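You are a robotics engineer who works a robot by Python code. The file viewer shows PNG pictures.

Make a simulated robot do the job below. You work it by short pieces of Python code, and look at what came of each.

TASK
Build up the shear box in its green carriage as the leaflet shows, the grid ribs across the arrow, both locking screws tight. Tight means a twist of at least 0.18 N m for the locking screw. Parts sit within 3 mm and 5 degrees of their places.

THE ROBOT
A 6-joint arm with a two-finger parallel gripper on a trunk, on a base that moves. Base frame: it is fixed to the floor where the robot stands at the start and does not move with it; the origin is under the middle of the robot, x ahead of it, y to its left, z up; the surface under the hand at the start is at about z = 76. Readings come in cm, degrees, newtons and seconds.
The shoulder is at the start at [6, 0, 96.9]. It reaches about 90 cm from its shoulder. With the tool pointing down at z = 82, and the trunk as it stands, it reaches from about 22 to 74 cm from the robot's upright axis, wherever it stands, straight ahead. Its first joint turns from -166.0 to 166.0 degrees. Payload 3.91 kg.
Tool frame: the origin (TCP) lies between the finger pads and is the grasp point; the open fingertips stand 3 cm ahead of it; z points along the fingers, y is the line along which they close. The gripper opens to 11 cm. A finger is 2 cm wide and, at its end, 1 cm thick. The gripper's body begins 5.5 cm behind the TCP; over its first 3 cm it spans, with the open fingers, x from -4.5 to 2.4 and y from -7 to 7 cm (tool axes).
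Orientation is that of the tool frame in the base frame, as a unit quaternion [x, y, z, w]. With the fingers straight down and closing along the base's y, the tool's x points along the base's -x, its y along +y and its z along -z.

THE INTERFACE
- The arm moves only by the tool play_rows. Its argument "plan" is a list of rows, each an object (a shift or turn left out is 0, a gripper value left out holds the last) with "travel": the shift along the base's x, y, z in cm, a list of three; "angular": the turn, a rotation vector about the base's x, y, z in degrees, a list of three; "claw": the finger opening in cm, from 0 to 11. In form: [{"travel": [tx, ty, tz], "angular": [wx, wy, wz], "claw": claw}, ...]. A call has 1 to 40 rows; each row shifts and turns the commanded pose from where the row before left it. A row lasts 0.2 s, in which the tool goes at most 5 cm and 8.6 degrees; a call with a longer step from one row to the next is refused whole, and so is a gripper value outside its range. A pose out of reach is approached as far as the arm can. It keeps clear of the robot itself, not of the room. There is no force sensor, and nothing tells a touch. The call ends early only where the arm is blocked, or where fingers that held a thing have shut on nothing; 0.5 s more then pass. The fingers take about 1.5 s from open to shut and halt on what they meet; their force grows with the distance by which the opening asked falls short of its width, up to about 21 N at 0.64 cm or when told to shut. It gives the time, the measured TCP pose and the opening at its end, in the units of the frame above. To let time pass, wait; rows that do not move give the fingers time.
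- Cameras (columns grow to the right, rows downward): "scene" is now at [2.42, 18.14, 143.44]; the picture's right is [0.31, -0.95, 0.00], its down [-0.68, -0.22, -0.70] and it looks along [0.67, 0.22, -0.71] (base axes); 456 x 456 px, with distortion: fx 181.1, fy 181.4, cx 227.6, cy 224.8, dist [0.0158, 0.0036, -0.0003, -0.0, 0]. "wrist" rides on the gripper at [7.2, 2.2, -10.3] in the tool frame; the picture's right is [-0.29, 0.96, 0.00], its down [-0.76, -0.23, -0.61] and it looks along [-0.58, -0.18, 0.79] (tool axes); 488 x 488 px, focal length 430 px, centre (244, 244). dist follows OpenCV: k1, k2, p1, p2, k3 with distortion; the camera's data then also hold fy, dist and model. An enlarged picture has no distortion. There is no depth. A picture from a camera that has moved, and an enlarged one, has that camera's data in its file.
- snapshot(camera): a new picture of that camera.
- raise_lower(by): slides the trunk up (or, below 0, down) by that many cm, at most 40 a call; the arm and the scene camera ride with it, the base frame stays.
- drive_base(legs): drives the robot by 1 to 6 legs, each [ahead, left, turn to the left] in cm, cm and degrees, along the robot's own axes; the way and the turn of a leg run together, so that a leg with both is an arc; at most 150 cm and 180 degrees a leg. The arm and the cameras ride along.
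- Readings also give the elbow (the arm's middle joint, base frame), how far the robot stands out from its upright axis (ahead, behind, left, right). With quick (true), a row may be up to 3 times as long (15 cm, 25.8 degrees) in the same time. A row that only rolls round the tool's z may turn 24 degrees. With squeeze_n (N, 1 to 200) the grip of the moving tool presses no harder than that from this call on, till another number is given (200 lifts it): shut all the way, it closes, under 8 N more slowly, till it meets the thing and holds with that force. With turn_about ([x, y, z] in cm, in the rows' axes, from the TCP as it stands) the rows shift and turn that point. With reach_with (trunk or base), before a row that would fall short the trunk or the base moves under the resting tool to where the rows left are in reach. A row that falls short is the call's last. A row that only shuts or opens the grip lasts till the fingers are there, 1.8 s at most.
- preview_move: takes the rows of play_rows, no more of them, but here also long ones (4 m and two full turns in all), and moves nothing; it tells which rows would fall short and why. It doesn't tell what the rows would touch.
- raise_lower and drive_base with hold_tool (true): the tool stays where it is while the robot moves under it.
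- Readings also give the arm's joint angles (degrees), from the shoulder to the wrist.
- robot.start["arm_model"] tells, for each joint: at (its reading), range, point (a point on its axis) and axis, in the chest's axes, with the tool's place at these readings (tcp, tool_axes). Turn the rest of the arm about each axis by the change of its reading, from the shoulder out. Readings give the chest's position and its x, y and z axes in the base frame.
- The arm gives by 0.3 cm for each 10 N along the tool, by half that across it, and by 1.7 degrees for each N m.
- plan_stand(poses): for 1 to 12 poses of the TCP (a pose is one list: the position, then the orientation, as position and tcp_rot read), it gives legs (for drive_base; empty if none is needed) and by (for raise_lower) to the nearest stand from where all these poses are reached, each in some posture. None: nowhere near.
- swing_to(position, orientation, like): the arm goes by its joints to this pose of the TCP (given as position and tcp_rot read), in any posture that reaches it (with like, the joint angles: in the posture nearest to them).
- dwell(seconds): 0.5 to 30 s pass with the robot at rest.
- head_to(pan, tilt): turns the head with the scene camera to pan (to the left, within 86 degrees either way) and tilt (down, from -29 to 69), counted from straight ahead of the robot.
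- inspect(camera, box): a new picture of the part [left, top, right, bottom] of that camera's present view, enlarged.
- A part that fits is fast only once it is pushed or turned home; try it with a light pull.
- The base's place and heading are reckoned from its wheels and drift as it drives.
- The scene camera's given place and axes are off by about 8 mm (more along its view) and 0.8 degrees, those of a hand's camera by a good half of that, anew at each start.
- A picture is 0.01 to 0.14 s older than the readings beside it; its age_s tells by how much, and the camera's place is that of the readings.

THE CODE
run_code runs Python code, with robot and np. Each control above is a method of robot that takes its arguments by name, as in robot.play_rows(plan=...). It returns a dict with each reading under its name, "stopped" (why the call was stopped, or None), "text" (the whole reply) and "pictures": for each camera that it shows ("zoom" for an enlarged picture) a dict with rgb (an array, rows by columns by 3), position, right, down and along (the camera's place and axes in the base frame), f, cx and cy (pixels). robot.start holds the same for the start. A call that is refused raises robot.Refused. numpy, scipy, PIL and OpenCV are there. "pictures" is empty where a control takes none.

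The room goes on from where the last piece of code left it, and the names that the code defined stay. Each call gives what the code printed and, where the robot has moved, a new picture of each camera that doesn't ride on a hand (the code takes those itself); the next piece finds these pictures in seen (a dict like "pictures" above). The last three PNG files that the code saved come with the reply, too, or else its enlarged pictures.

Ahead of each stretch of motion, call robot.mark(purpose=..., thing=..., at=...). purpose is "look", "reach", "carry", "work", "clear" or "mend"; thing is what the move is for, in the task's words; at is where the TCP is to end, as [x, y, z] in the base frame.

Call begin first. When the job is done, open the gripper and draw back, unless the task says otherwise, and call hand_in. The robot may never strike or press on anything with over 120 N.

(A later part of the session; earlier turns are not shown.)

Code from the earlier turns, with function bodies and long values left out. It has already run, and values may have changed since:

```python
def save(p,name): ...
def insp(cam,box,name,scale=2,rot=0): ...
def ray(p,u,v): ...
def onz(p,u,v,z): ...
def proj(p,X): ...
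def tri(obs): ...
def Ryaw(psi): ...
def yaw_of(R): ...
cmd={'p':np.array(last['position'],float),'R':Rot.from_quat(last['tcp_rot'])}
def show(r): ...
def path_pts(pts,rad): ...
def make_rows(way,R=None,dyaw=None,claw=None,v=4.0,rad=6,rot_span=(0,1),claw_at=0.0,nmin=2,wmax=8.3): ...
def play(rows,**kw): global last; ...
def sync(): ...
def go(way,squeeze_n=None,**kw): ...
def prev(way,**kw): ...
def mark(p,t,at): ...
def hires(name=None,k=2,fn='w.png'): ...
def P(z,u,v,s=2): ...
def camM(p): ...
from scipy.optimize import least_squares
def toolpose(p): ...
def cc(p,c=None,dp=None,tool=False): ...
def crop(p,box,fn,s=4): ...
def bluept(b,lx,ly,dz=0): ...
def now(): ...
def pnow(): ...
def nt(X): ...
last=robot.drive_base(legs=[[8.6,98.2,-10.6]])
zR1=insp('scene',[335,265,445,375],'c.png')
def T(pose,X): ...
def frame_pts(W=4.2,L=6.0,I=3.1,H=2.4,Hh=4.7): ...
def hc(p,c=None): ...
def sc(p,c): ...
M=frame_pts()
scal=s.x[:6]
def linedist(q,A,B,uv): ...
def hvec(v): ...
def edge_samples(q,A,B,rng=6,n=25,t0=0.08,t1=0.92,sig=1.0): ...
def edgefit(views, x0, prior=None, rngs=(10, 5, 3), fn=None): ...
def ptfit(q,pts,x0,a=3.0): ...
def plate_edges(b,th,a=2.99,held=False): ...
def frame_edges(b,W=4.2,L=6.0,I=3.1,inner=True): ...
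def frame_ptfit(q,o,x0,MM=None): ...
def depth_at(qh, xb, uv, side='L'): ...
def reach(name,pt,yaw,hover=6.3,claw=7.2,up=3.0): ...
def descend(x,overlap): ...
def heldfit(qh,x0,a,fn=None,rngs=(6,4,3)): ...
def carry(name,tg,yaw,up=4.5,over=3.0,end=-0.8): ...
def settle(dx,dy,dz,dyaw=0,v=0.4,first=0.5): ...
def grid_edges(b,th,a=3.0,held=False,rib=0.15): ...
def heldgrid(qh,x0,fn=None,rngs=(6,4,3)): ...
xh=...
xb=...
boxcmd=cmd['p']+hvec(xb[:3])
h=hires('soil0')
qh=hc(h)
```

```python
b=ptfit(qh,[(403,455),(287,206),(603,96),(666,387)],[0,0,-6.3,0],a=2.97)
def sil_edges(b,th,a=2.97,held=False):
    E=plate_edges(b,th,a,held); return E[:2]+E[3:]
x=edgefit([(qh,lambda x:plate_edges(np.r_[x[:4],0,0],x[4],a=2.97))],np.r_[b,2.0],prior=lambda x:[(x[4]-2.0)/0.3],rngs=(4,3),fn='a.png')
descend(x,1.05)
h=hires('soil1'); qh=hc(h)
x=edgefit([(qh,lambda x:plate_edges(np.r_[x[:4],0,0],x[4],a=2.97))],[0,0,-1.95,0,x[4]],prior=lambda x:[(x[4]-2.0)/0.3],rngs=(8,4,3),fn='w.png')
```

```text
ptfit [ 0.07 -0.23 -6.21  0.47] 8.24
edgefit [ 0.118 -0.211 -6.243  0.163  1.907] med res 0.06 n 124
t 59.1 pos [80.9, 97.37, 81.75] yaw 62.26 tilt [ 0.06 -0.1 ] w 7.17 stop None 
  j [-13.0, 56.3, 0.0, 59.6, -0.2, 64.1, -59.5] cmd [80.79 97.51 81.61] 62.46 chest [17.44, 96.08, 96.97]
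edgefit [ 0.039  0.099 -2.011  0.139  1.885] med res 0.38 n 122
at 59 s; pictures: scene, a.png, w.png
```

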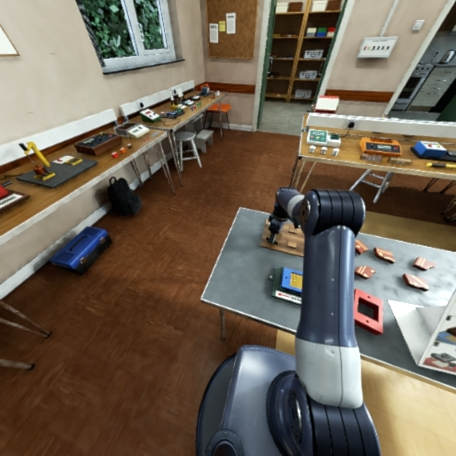

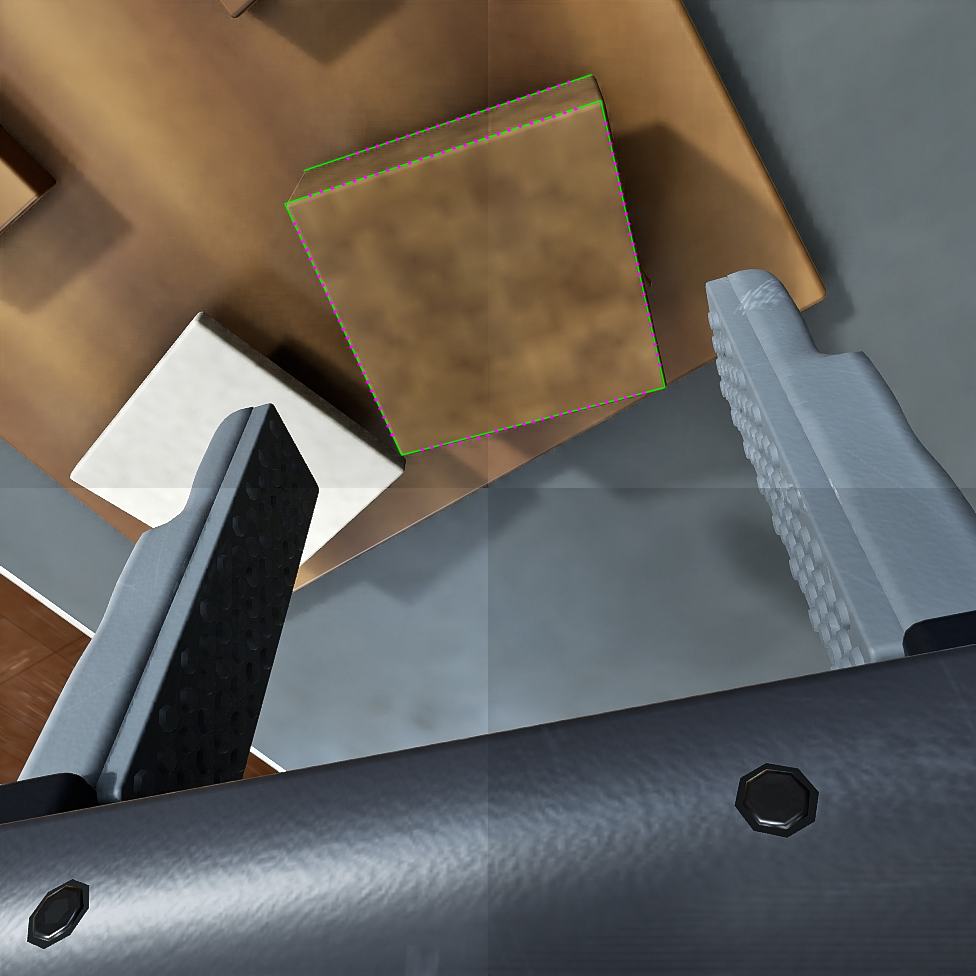

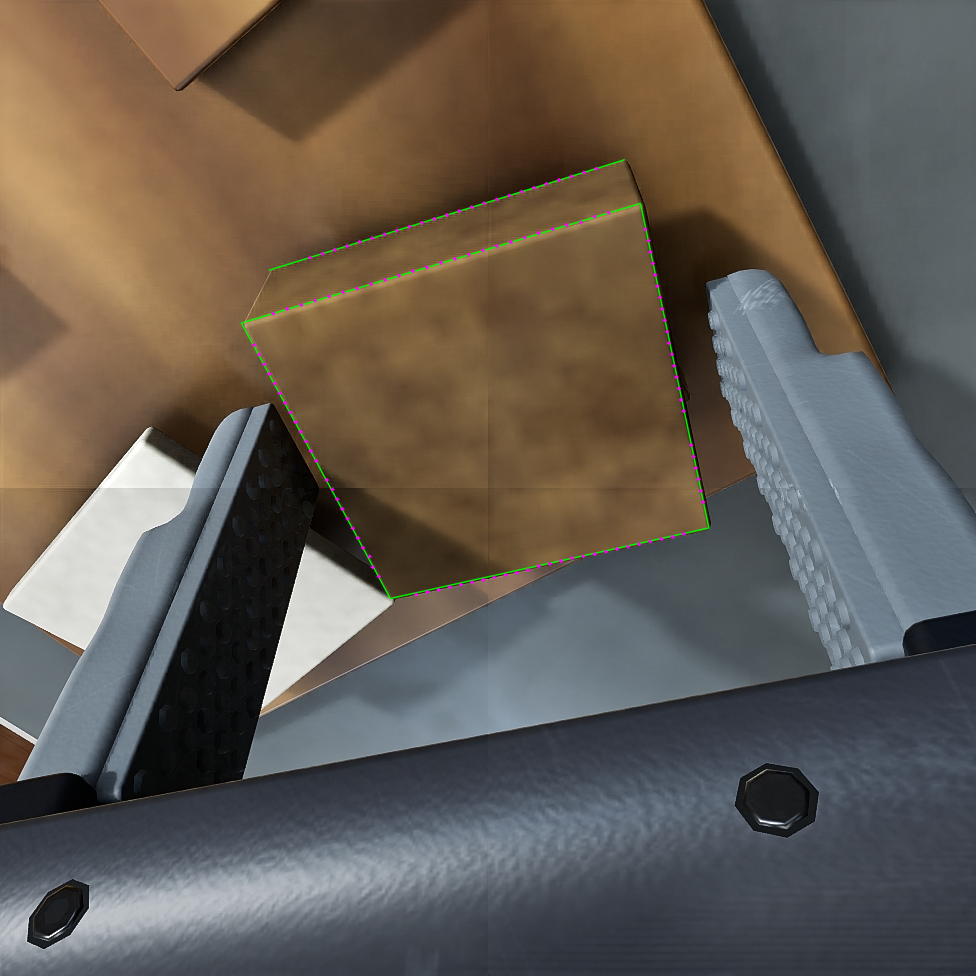

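```python
play([{'claw':0}],squeeze_n=7)
if last['width']>6.1:
    last=robot.dwell(seconds=0.8); show(last)
h=hires('soil2',fn=None); qh=hc(h)
xh=heldfit(qh,[0,0.1,-2.0,0,0,0,1.9],2.97)
if 5.6<last['width']<6.1:
    carry('soil specimen',boxcmd+[0,-0.1,4.5],79.3,end=-1.0)
    h=hires('soil3'); qh=hc(h)
    xb=edgefit([(qh,lambda x:frame_edges(x,inner=False))],[0,0.1,-4.5,0,-0.2,0.25],prior=lambda x:[(x[4]+.15)/0.1,(x[5]-.25)/0.1],rngs=(10,4,3),fn='w.png')
    xh=heldfit(qh,xh,2.97)
```

```text
t 60.2 pos [80.9, 97.35, 81.74] yaw 62.67 tilt [ 0.08 -0.35] w 5.97 stop None 
  j [-13.1, 56.2, 0.0, 59.7, -0.3, 64.0, -59.9] cmd [80.79 97.51 81.61] 62.46 chest [17.44, 96.08, 96.97]
edgefit [ 0.012  0.142 -1.98  -0.15   0.526 -0.006  1.924] med res 0.21 n 167
t 63.6 pos [59.06, 89.67, 84.06] yaw 79.29 tilt [ 0.07 -0.09] w 5.97 stop None 
  j [-2.1, 27.9, 0.0, 107.1, 0.0, 44.9, -87.6] cmd [58.94 89.7  83.9 ] 79.30 chest [17.38, 96.06, 96.97]
edgefit [ 0.046  0.094 -4.511  0.737 -0.07   0.569] med res 0.46 n 106
edgefit [-0.02   0.112 -1.915  0.105  0.389  0.443  1.9  ] med res 0.25 n 178
at 64 s; pictures: scene, w.png
```

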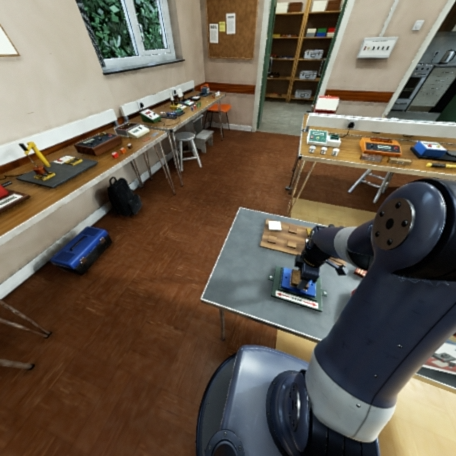

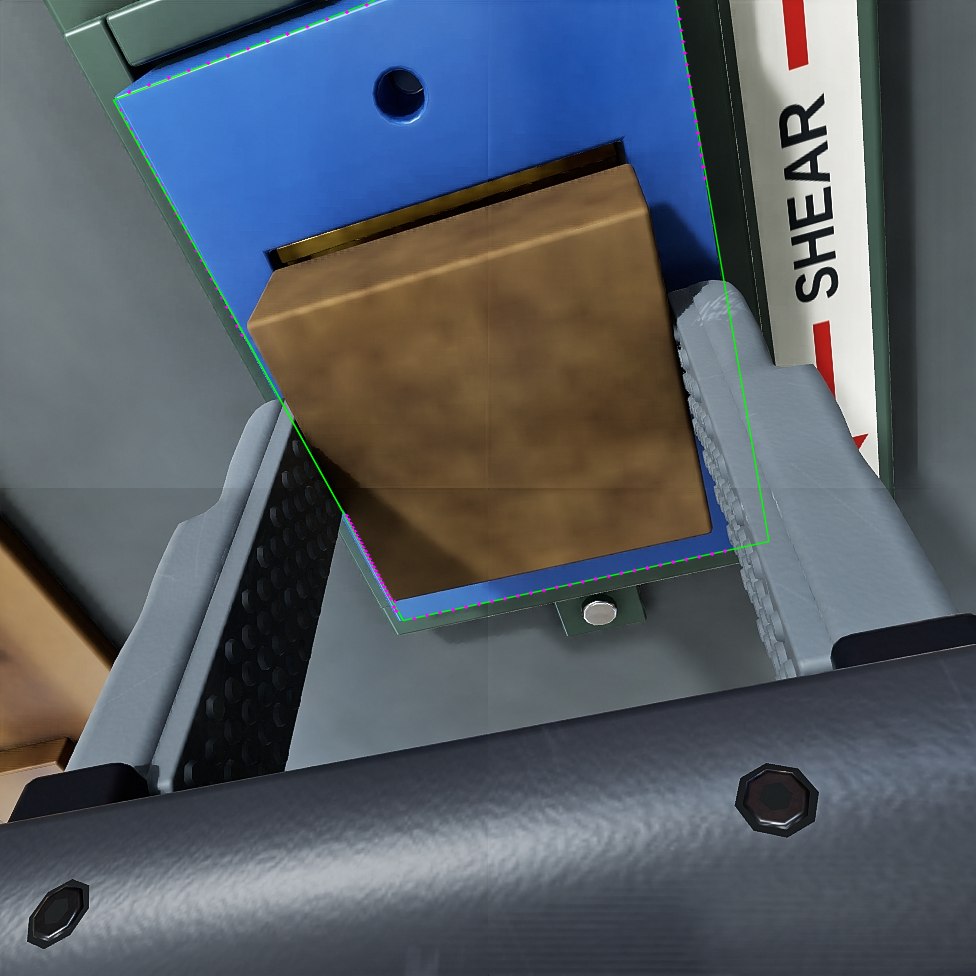

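```python
b=frame_ptfit(qh,dict(BR=(115,98),hR=(400,96),iBR=(263,251),iFR=(624,137),BL=(398,621)),[0,0,-4.5,0,0,0])
def fe2(x):
    E=frame_edges(x,inner=False); return E[:3]+E[4:]
xb=edgefit([(qh,fe2)],b,prior=lambda x:[(x[4]+.1)/0.2,(x[5]-.25)/0.2],rngs=(3,3))
sb=T(xh[:6],(0,0,-2.0)); print(sb)
d=xb[:2]-np.array([-0.01,0.15]); print(d)
if np.abs(d).max()<0.15:
    settle(d[0],d[1],xb[2]-0.5+3.95-0.05,xb[3]*0.7,first=0.4)
    h=hires('soil4'); qh=hc(h)
    xb=edgefit([(qh,fe2)],[0,0.15,-3.45,0,-0.1,0.25],prior=lambda x:[(x[4]+.1)/0.2,(x[5]-.25)/0.2],rngs=(8,4,3))
    xh=heldfit(qh,xh,2.97)
```

```text
frame pts [ 0.09  0.11 -4.54  0.16  0.17  0.19] 2.61
edgefit [ 0.08   0.11  -4.523  0.108 -0.083 -0.01 ] med res 0.02 n 81
[-0.04  0.13 -3.91]
[ 0.09 -0.04]
t 64.7 pos [59.15, 89.52, 83.13] yaw 79.29 tilt [ 0.07 -0.09] w 5.97 stop None 
  j [-2.0, 29.5, 0.0, 107.2, -0.1, 43.3, -87.7] cmd [59.03 89.64 82.78] 79.38 chest [17.36, 96.06, 96.97]
edgefit [-0.075  0.138 -3.531  0.092 -0.081 -0.02 ] med res 0.03 n 83
edgefit [-0.02   0.123 -1.901  0.267  0.236  0.118  2.033] med res 0.22 n 174
at 65 s; pictures: scene, w.png
```

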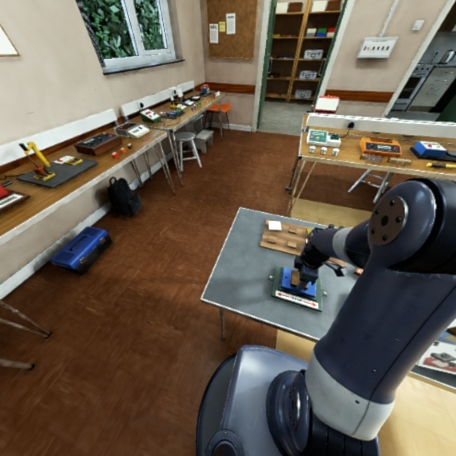

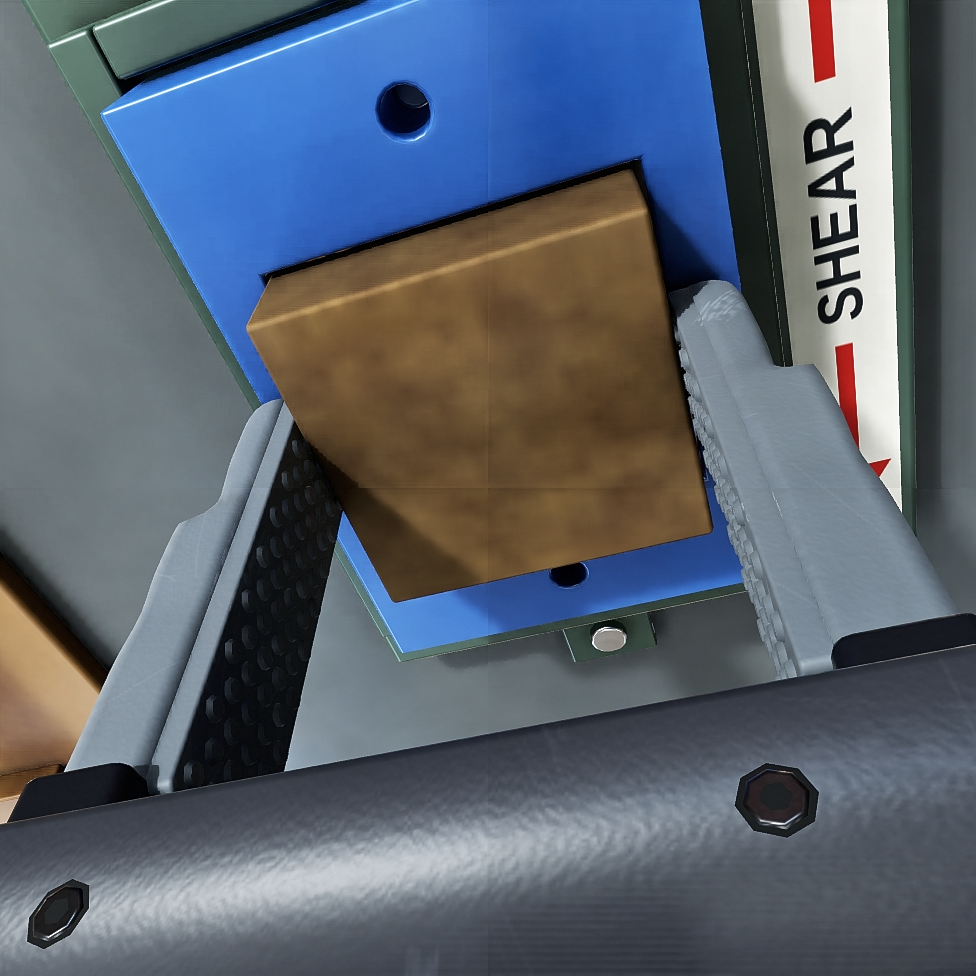

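```python
mark('clear','soil specimen',cmd['p'])
play([{'claw':7.4}],squeeze_n=200)
h=hires('soil5'); qh=hc(h)
xb=edgefit([(qh,fe2)],xb,prior=lambda x:[(x[4]+.1)/0.2,(x[5]-.25)/0.2],rngs=(8,4,3))
xs=edgefit([(qh,lambda x:plate_edges(x[:6],1.5,a=2.97)[:1]+plate_edges(x[:6],1.5,a=2.97)[2:])],xh[:6],rngs=(6,4,3))
boxcmd=cmd['p']+hvec(xb[:3]); print(boxcmd)
q=sc(zR1,scal)
orr=dict(FL=(160,442),BL=(403,563),BR=(408,296),FR=(192,198),iFL=(200,392),iBL=(372,477),iBR=(375,341),iFR=(213,267),hL=(281,470),hR=(296,269),FLb=(124,466),BLb=(352,585),FRb=(157,231))
sw=lambda n:n.replace('L','x').replace('R','L').replace('x','R')
s=least_squares(lambda b:np.concatenate([proj(q,T(b[:4],frame_pts(H=b[4])[sw(n)]))[0]*2-uv for n,uv in orr.items()]+[[(b[2]-b[4]-75.85)/0.03]]),[52,68,79,-110,3.2]); print(s.x,s.cost); red=s.x.copy()
print('leaflet base',onz(*P(q,446,292),76.1),onz(*P(q,625,730),76.1))
zL=insp('scene',[356,300,456,400],'a.png')
```

```text
t 65.3 pos [59.04, 89.67, 82.87] yaw 79.13 tilt [0.41 0.04] w 7.4 stop None 
  j [-2.0, 29.5, 0.0, 107.5, 0.1, 42.5, -87.8] cmd [59.03 89.64 82.78] 79.38 chest [17.38, 96.06, 96.96]
edgefit [-0.136  0.1   -3.371  0.052 -0.146  0.253] med res 0.01 n 83
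edgefit [-0.055  0.101 -1.754  0.202  0.23   0.499] med res 0.24 n 100
[58.91 89.76 79.4 ]
[  51.88   67.6    79.02 -114.35    3.19] 16.49414810894075
leaflet base [57.56 57.18 76.1 ] [40.85 58.45 76.1 ]
at 65 s; pictures: scene, w.png, a.png
```

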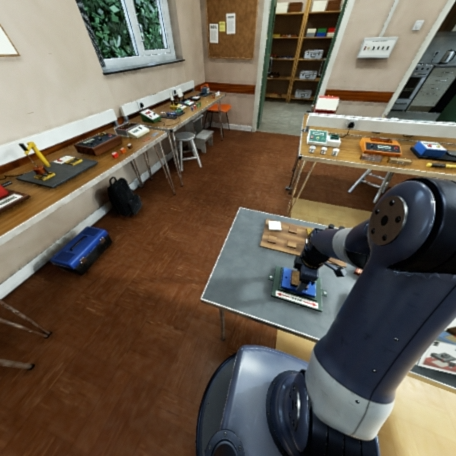

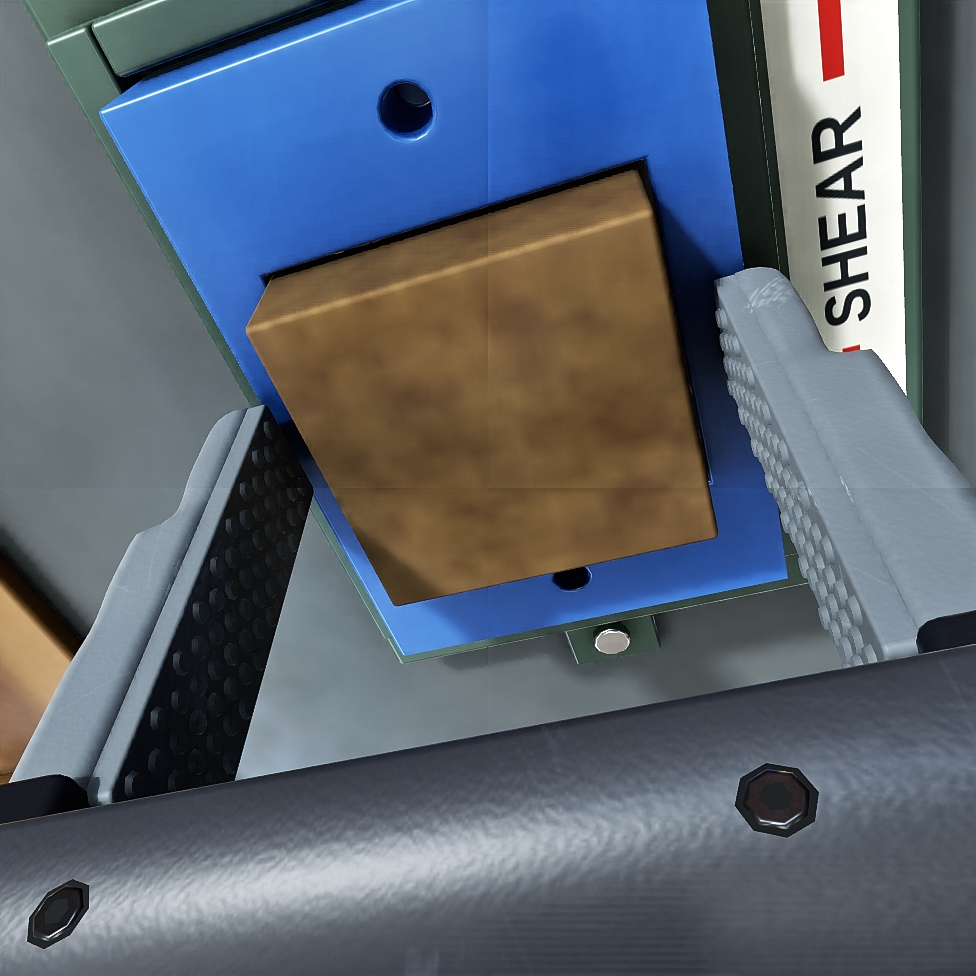

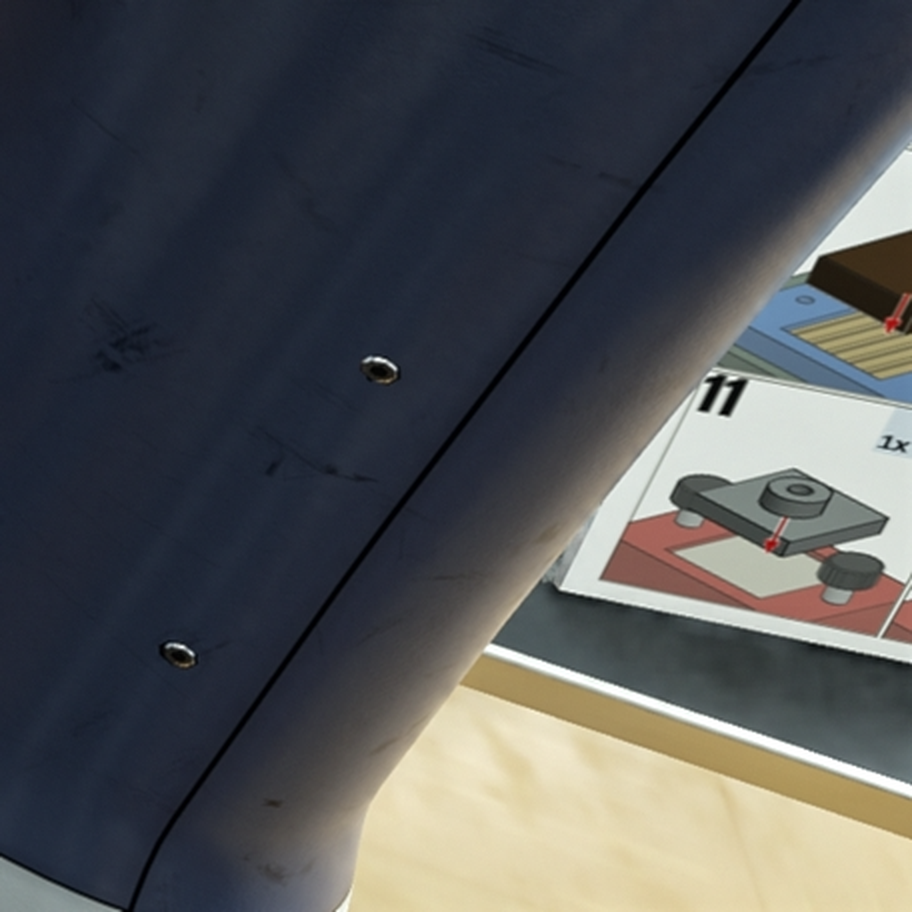

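```python
p=cmd['p'].copy(); tg=np.array([51.8,67.7,86.0])
mark('reach','red upper half of the shear box',[51.85,67.65,80.4])
go([[p[0],p[1],88],[tg[0],tg[1],88],tg],R=Ryaw(-24.35),claw=9.8,claw_at=0.1,rad=[3,2],rot_span=(0.1,0.8))
pnow()
h=hires('red0'); qh=hc(h)
```

```text
t 70.0 pos [51.93, 67.62, 86.27] yaw -24.13 tilt [-0.05 -0.22] w 9.77 stop None 
  j [33.1, 29.4, 0.0, 99.6, -0.3, 50.8, -19.1] cmd [51.8 67.7 86. ] -24.35 chest [17.36, 96.01, 96.97]
cam-tcp [51.82 67.55 86.11] yaw -24.29 tilt [-0.14 -0.25] minus cmd [ 0.02 -0.15  0.11]
at 70 s; pictures: scene, w.png
```

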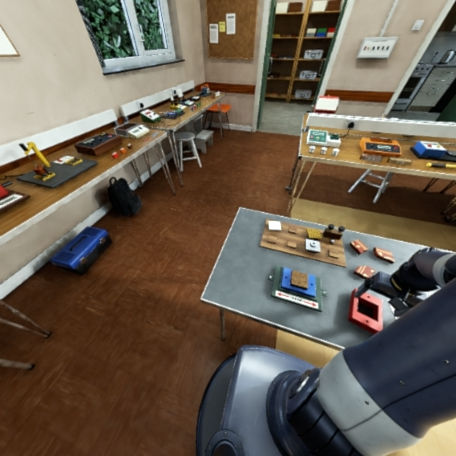

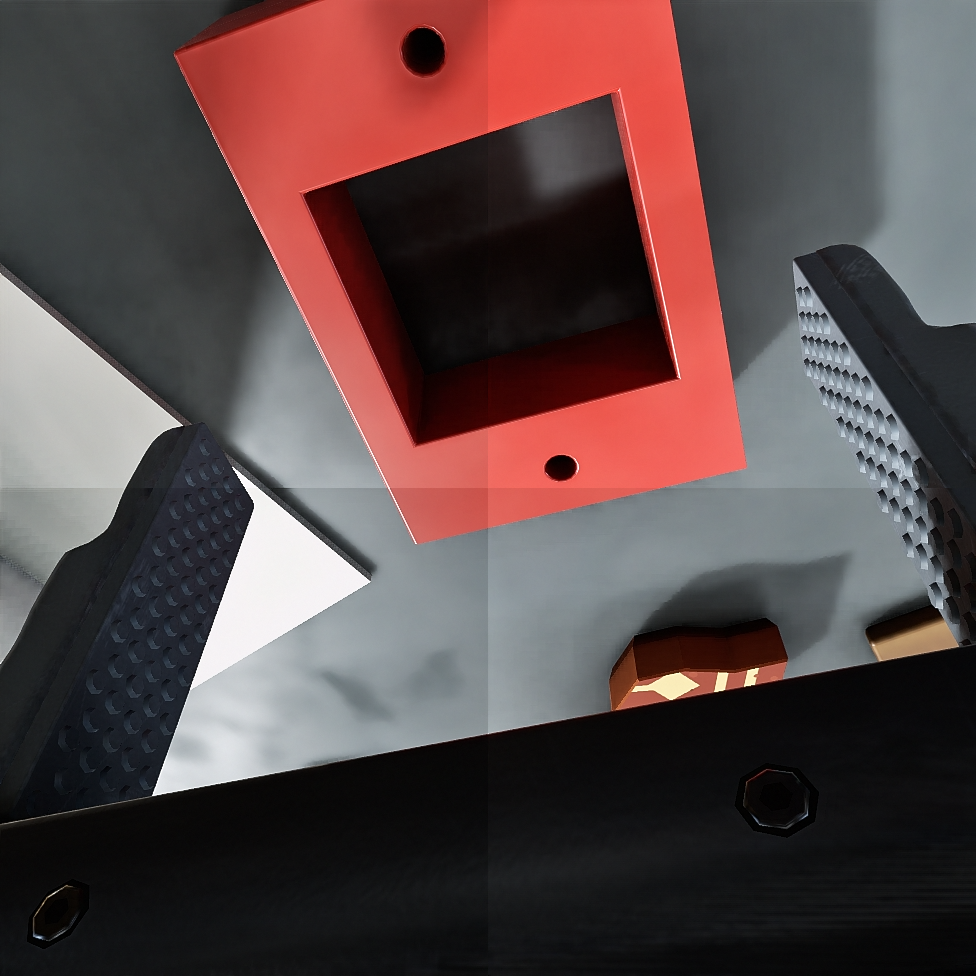

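```python
b=frame_ptfit(qh,dict(BR=(174,54),hR=(423,51),hL=(562,468),BL=(416,544),FL=(747,467),iBR=(302,194),iFR=(620,89),iBL=(415,445),iFL=(679,378)),[0,0,-7,0,0,0])
descend(b,1.2)
h=hires('red1',fn='a.png'); qh=hc(h)
def ring_edges(b,W=4.2,L=6.0,I=3.1):
    c=lambda x,y: T(b,(x,y,0))
    return frame_edges(b)+[(c(I,I),c(-I,I)),(c(I,-I),c(I,I))]
xr=edgefit([(qh,ring_edges)],[0,0.05,-1.85,0,0,0],rngs=(12,5,3),fn='a.png')
if abs(xr[0])<0.25 and abs(xr[1])<0.3:
    play([{'claw':0}])
    h=hires('red2'); qh=hc(h)
    xr=edgefit([(qh,ring_edges)],xr,rngs=(10,5,3))
```

```text
frame pts [-0.13  0.04 -7.06  0.22 -0.23  0.26] 4.45
t 71.5 pos [52.05, 67.72, 80.88] yaw -24.13 tilt [-0.05 -0.22] w 9.77 stop None 
  j [32.9, 35.9, 0.0, 101.5, -0.4, 42.4, -18.9] cmd [51.89 67.8  80.74] -24.13 chest [17.37, 96.01, 96.97]
edgefit [-0.009  0.046 -1.788  0.307 -0.267  0.376] med res 0.25 n 177
t 72.9 pos [52.09, 67.7, 80.93] yaw -24.35 tilt [-0.07 -0.34] w 8.38 stop None 
  j [32.9, 35.9, 0.0, 101.3, -0.4, 42.6, -18.8] cmd [51.89 67.8  80.74] -24.13 chest [17.37, 96.01, 96.97]
edgefit [-0.031  0.006 -1.806  0.364 -0.242  0.457] med res 0.28 n 178
at 73 s; pictures: scene, a.png, w.png
```

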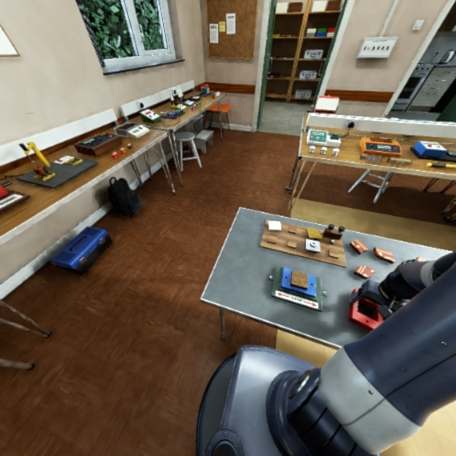

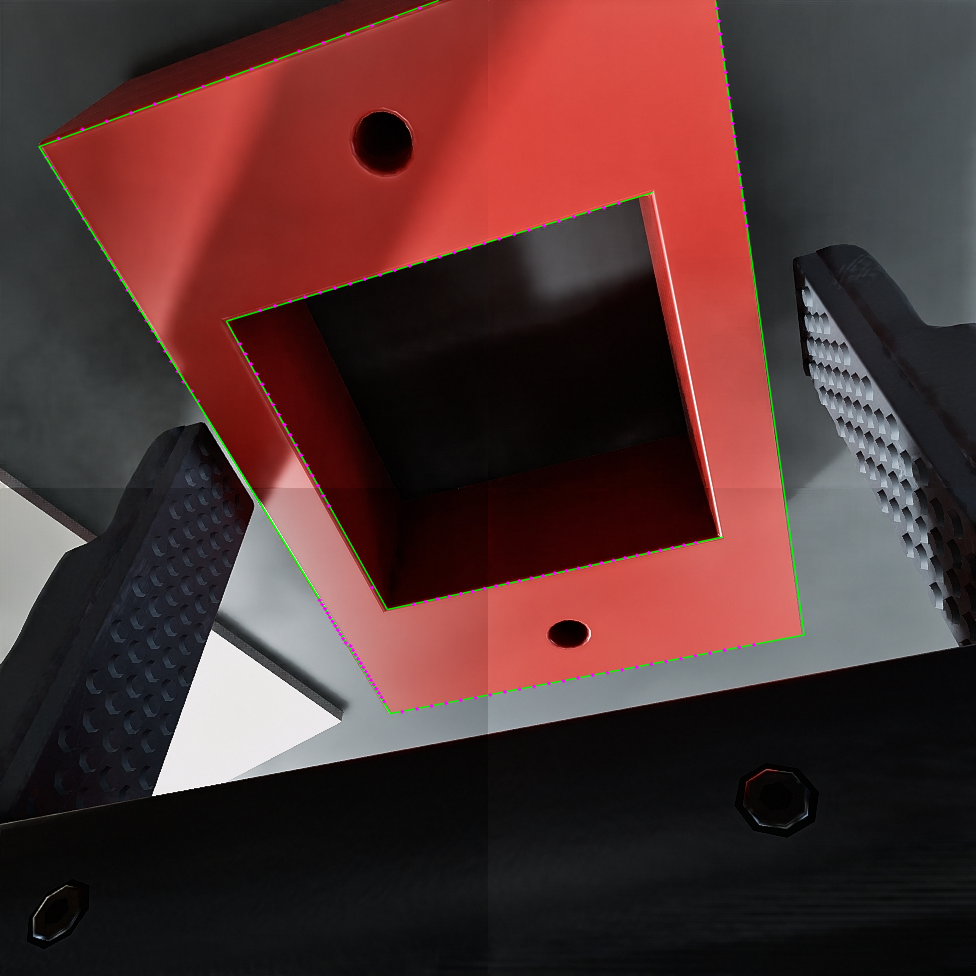

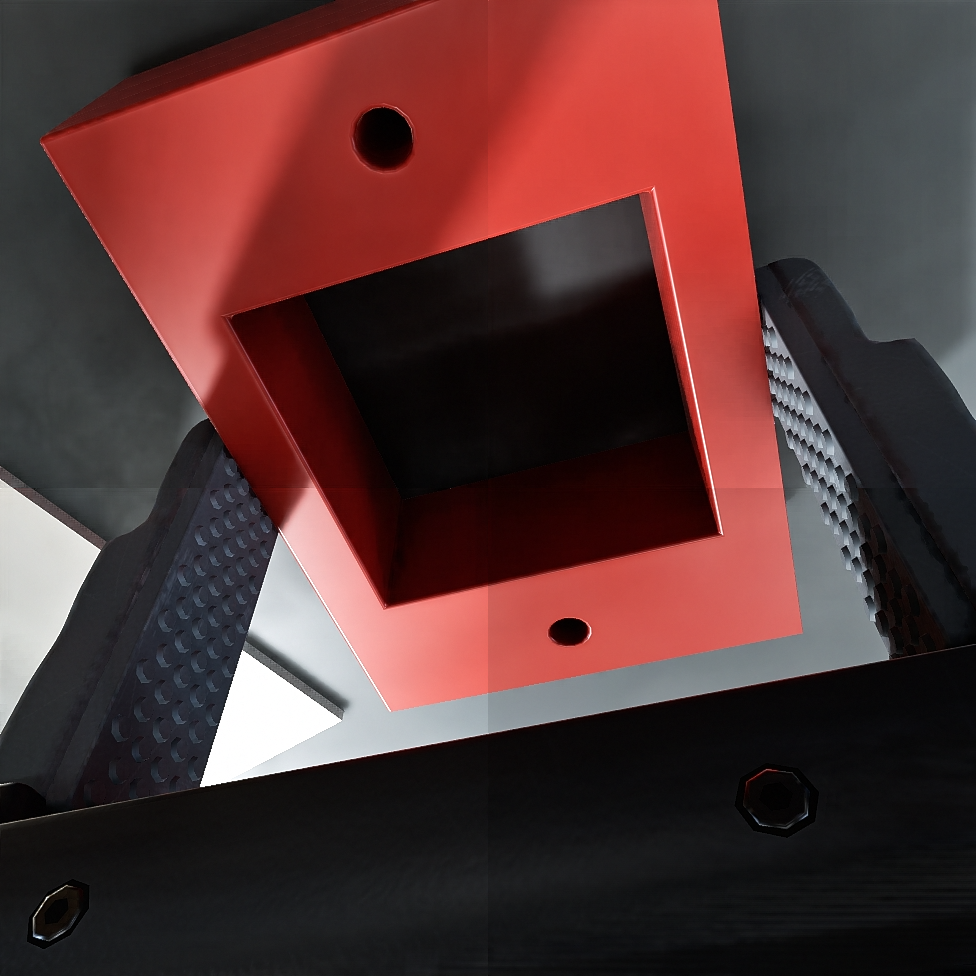

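```python
zS4=insp('scene',[260,245,336,321],'b.png')
p=cmd['p'].copy(); tg=boxcmd+[0.03,0,7.1]
mark('carry','red upper half of the shear box',boxcmd+[0,0,5.0])
go([[p[0],p[1],89],[tg[0],tg[1],89],tg],R=Ryaw(79.3),rad=[5,2.0],v=3.5,rot_span=(0.33,0.93))
h=hires('red3'); qh=hc(h)
xr=edgefit([(qh,ring_edges)],xr,rngs=(8,5,3))
zS5=insp('scene',[260,240,336,316],'a.png')
```

```text
t 78.0 pos [58.98, 89.65, 86.76] yaw 79.29 tilt [-0.06  0.25] w 8.38 stop None 
  j [-1.9, 24.7, 0.0, 105.8, 0.3, 49.5, -88.1] cmd [58.94 89.76 86.5 ] 79.30 chest [17.39, 96.06, 96.96]
edgefit [-0.011 -0.006 -1.797  0.03  -0.257  0.408] med res 0.25 n 166
at 78 s; pictures: scene, b.png, w.png, a.png
```

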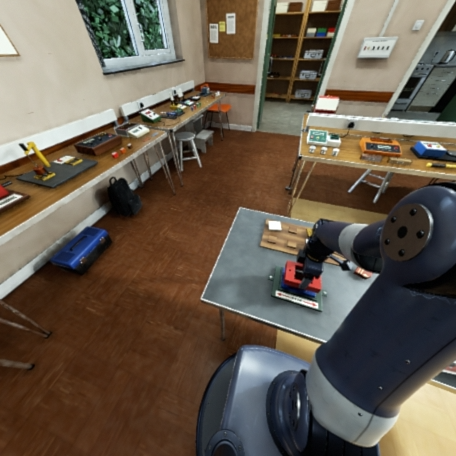

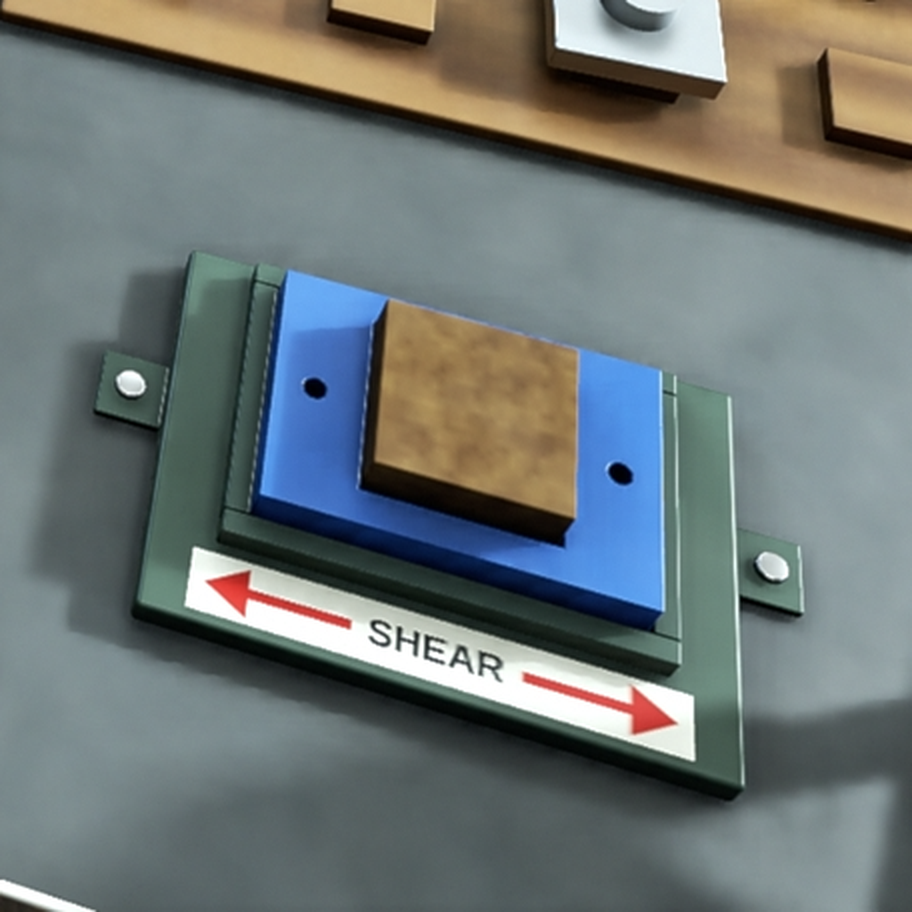

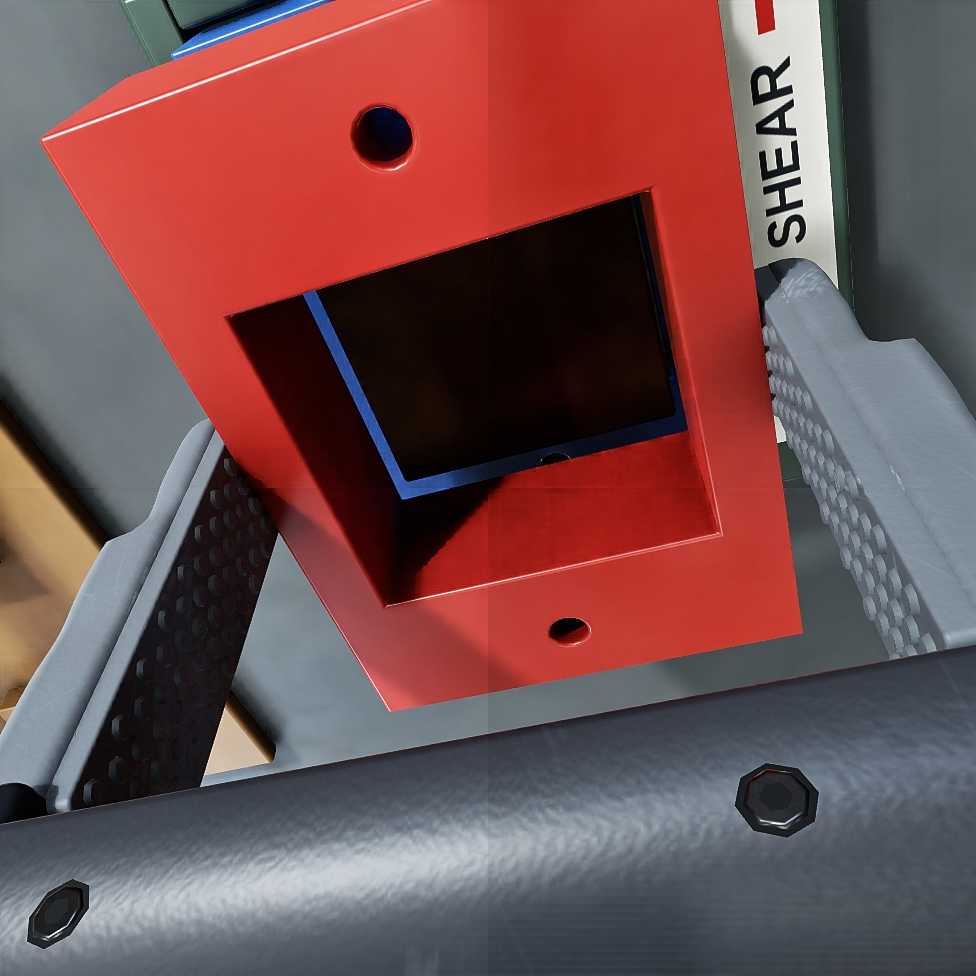

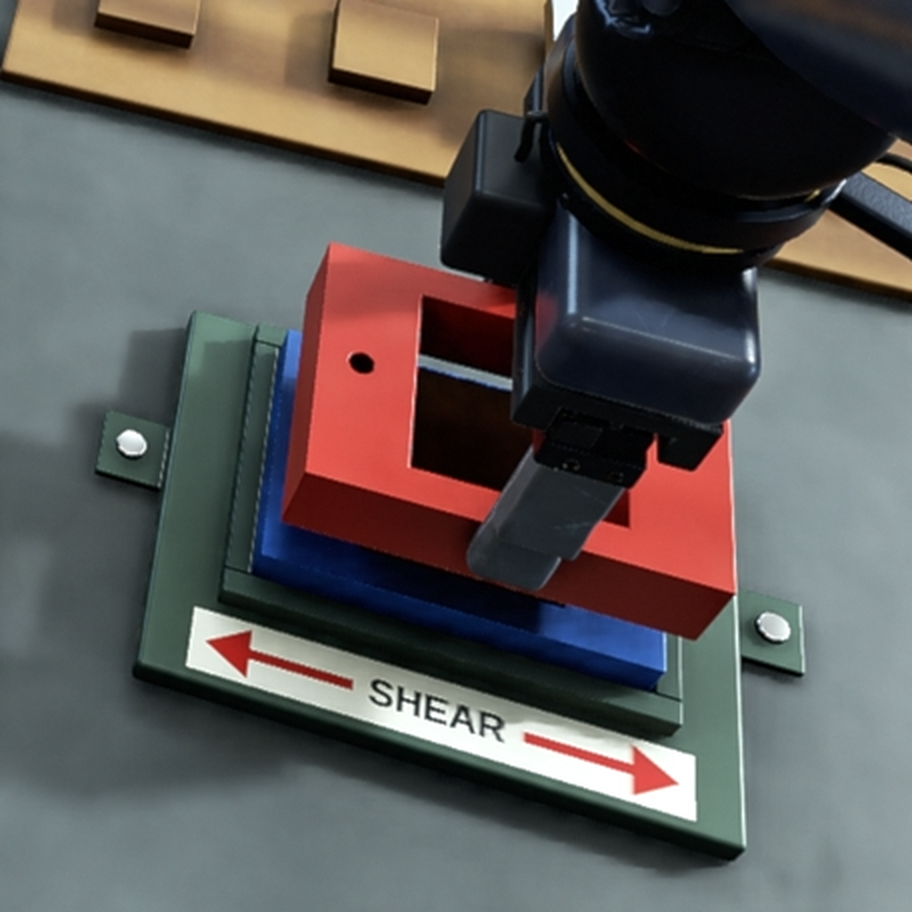

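```python
def stack_edges(x):
    b=x[:6]; c=lambda X,Y,Z=0: T(b,(X,Y,Z)); a=2.97; ox,oy,oz=x[6:9]
    s=lambda sx,sy: c(ox+sx*a,oy+sy*a,oz)
    return [(s(1,1),s(-1,1)),(s(1,1),s(1,-1),0.05,0.62),(s(-1,1),s(-1,-1),0.03,0.62),(c(4.2,-6),c(-4.2,-6),0.02,0.25)]
xs=edgefit([(qh,stack_edges)],[0,0,-7.15,0,-0.3,0,0.08,0,1.6],prior=lambda x:[(x[4]+.3)/.2,x[5]/.2,(x[6]-.08)/.01,x[7]/.02,(x[8]-1.58)/.02],rngs=(5,4,3),fn='a.png')
print(proj(qh,T(xs[:6],M['BR'])),proj(qh,T(xs[:6],M['hL'])))
MR=frame_pts(H=3.2)
print('red bottom',T(xr,(0,0,-3.2)),proj(qh,T(xr,MR['iBLb'])),proj(qh,T(xr,MR['iFLb'])),proj(qh,T(xr,MR['BRb'])))
print('soil top',T(xs[:6],xs[6:9]))
xr2=frame_ptfit(qh,dict(BR=(40,140),BRb=(125,79),hR=(382,137),hL=(570,631.5),BL=(390,711),FL=(803,633),iBR=(226,316),iFR=(652,187),iBL=(385,607),iFL=(721,534),iBLb=(402,499),iFLb=(688,431)),xr,MR); print(T(xr2,(0,0,-3.2)))
```

```text
edgefit [-0.069  0.079 -7.029 -0.009 -0.334 -0.059  0.08  -0.076  1.579] med res 0.26 n 103
[[171.05  56.9 ]] [[558.69 469.69]]
red bottom [-0.03 -0.02 -5.  ] [[402.28 499.04]] [[690.79 430.12]] [[126.65  78.82]]
soil top [ 0.01  0.01 -5.45]
frame pts [-0.   -0.01 -1.83  0.17  0.05  0.19] 12.22
[-0.01 -0.01 -5.03]
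at 78 s; pictures: a.png
```

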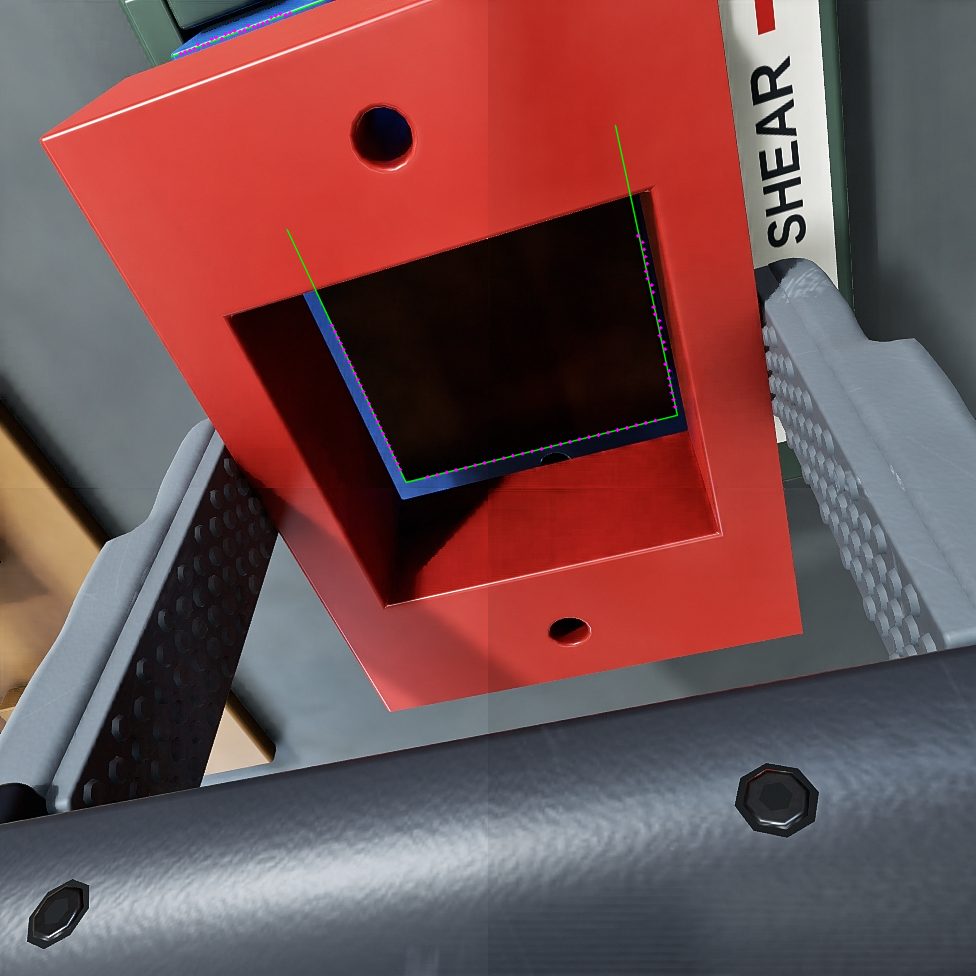

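```python
settle(0.0,0.03,-1.85,0,first=0.2,v=0.45)
h=hires('red4'); qh=hc(h)
xr=edgefit([(qh,ring_edges)],xr,rngs=(5,3))
zS5=insp('scene',[260,240,336,316],'a.png')
zw=insp('wrist',[10,0,172,162],'b.png')
```

```text
t 79.7 pos [59.07, 89.73, 84.83] yaw 79.29 tilt [ 0.07 -0.09] w 8.38 stop None 
  j [-2.2, 27.0, 0.0, 106.8, -0.1, 46.0, -87.5] cmd [58.95 89.79 84.65] 79.30 chest [17.4, 96.06, 96.96]
edgefit [-0.008 -0.006 -1.798  0.049 -0.224  0.424] med res 0.26 n 165
at 80 s; pictures: scene, w.png, a.png, b.png
```

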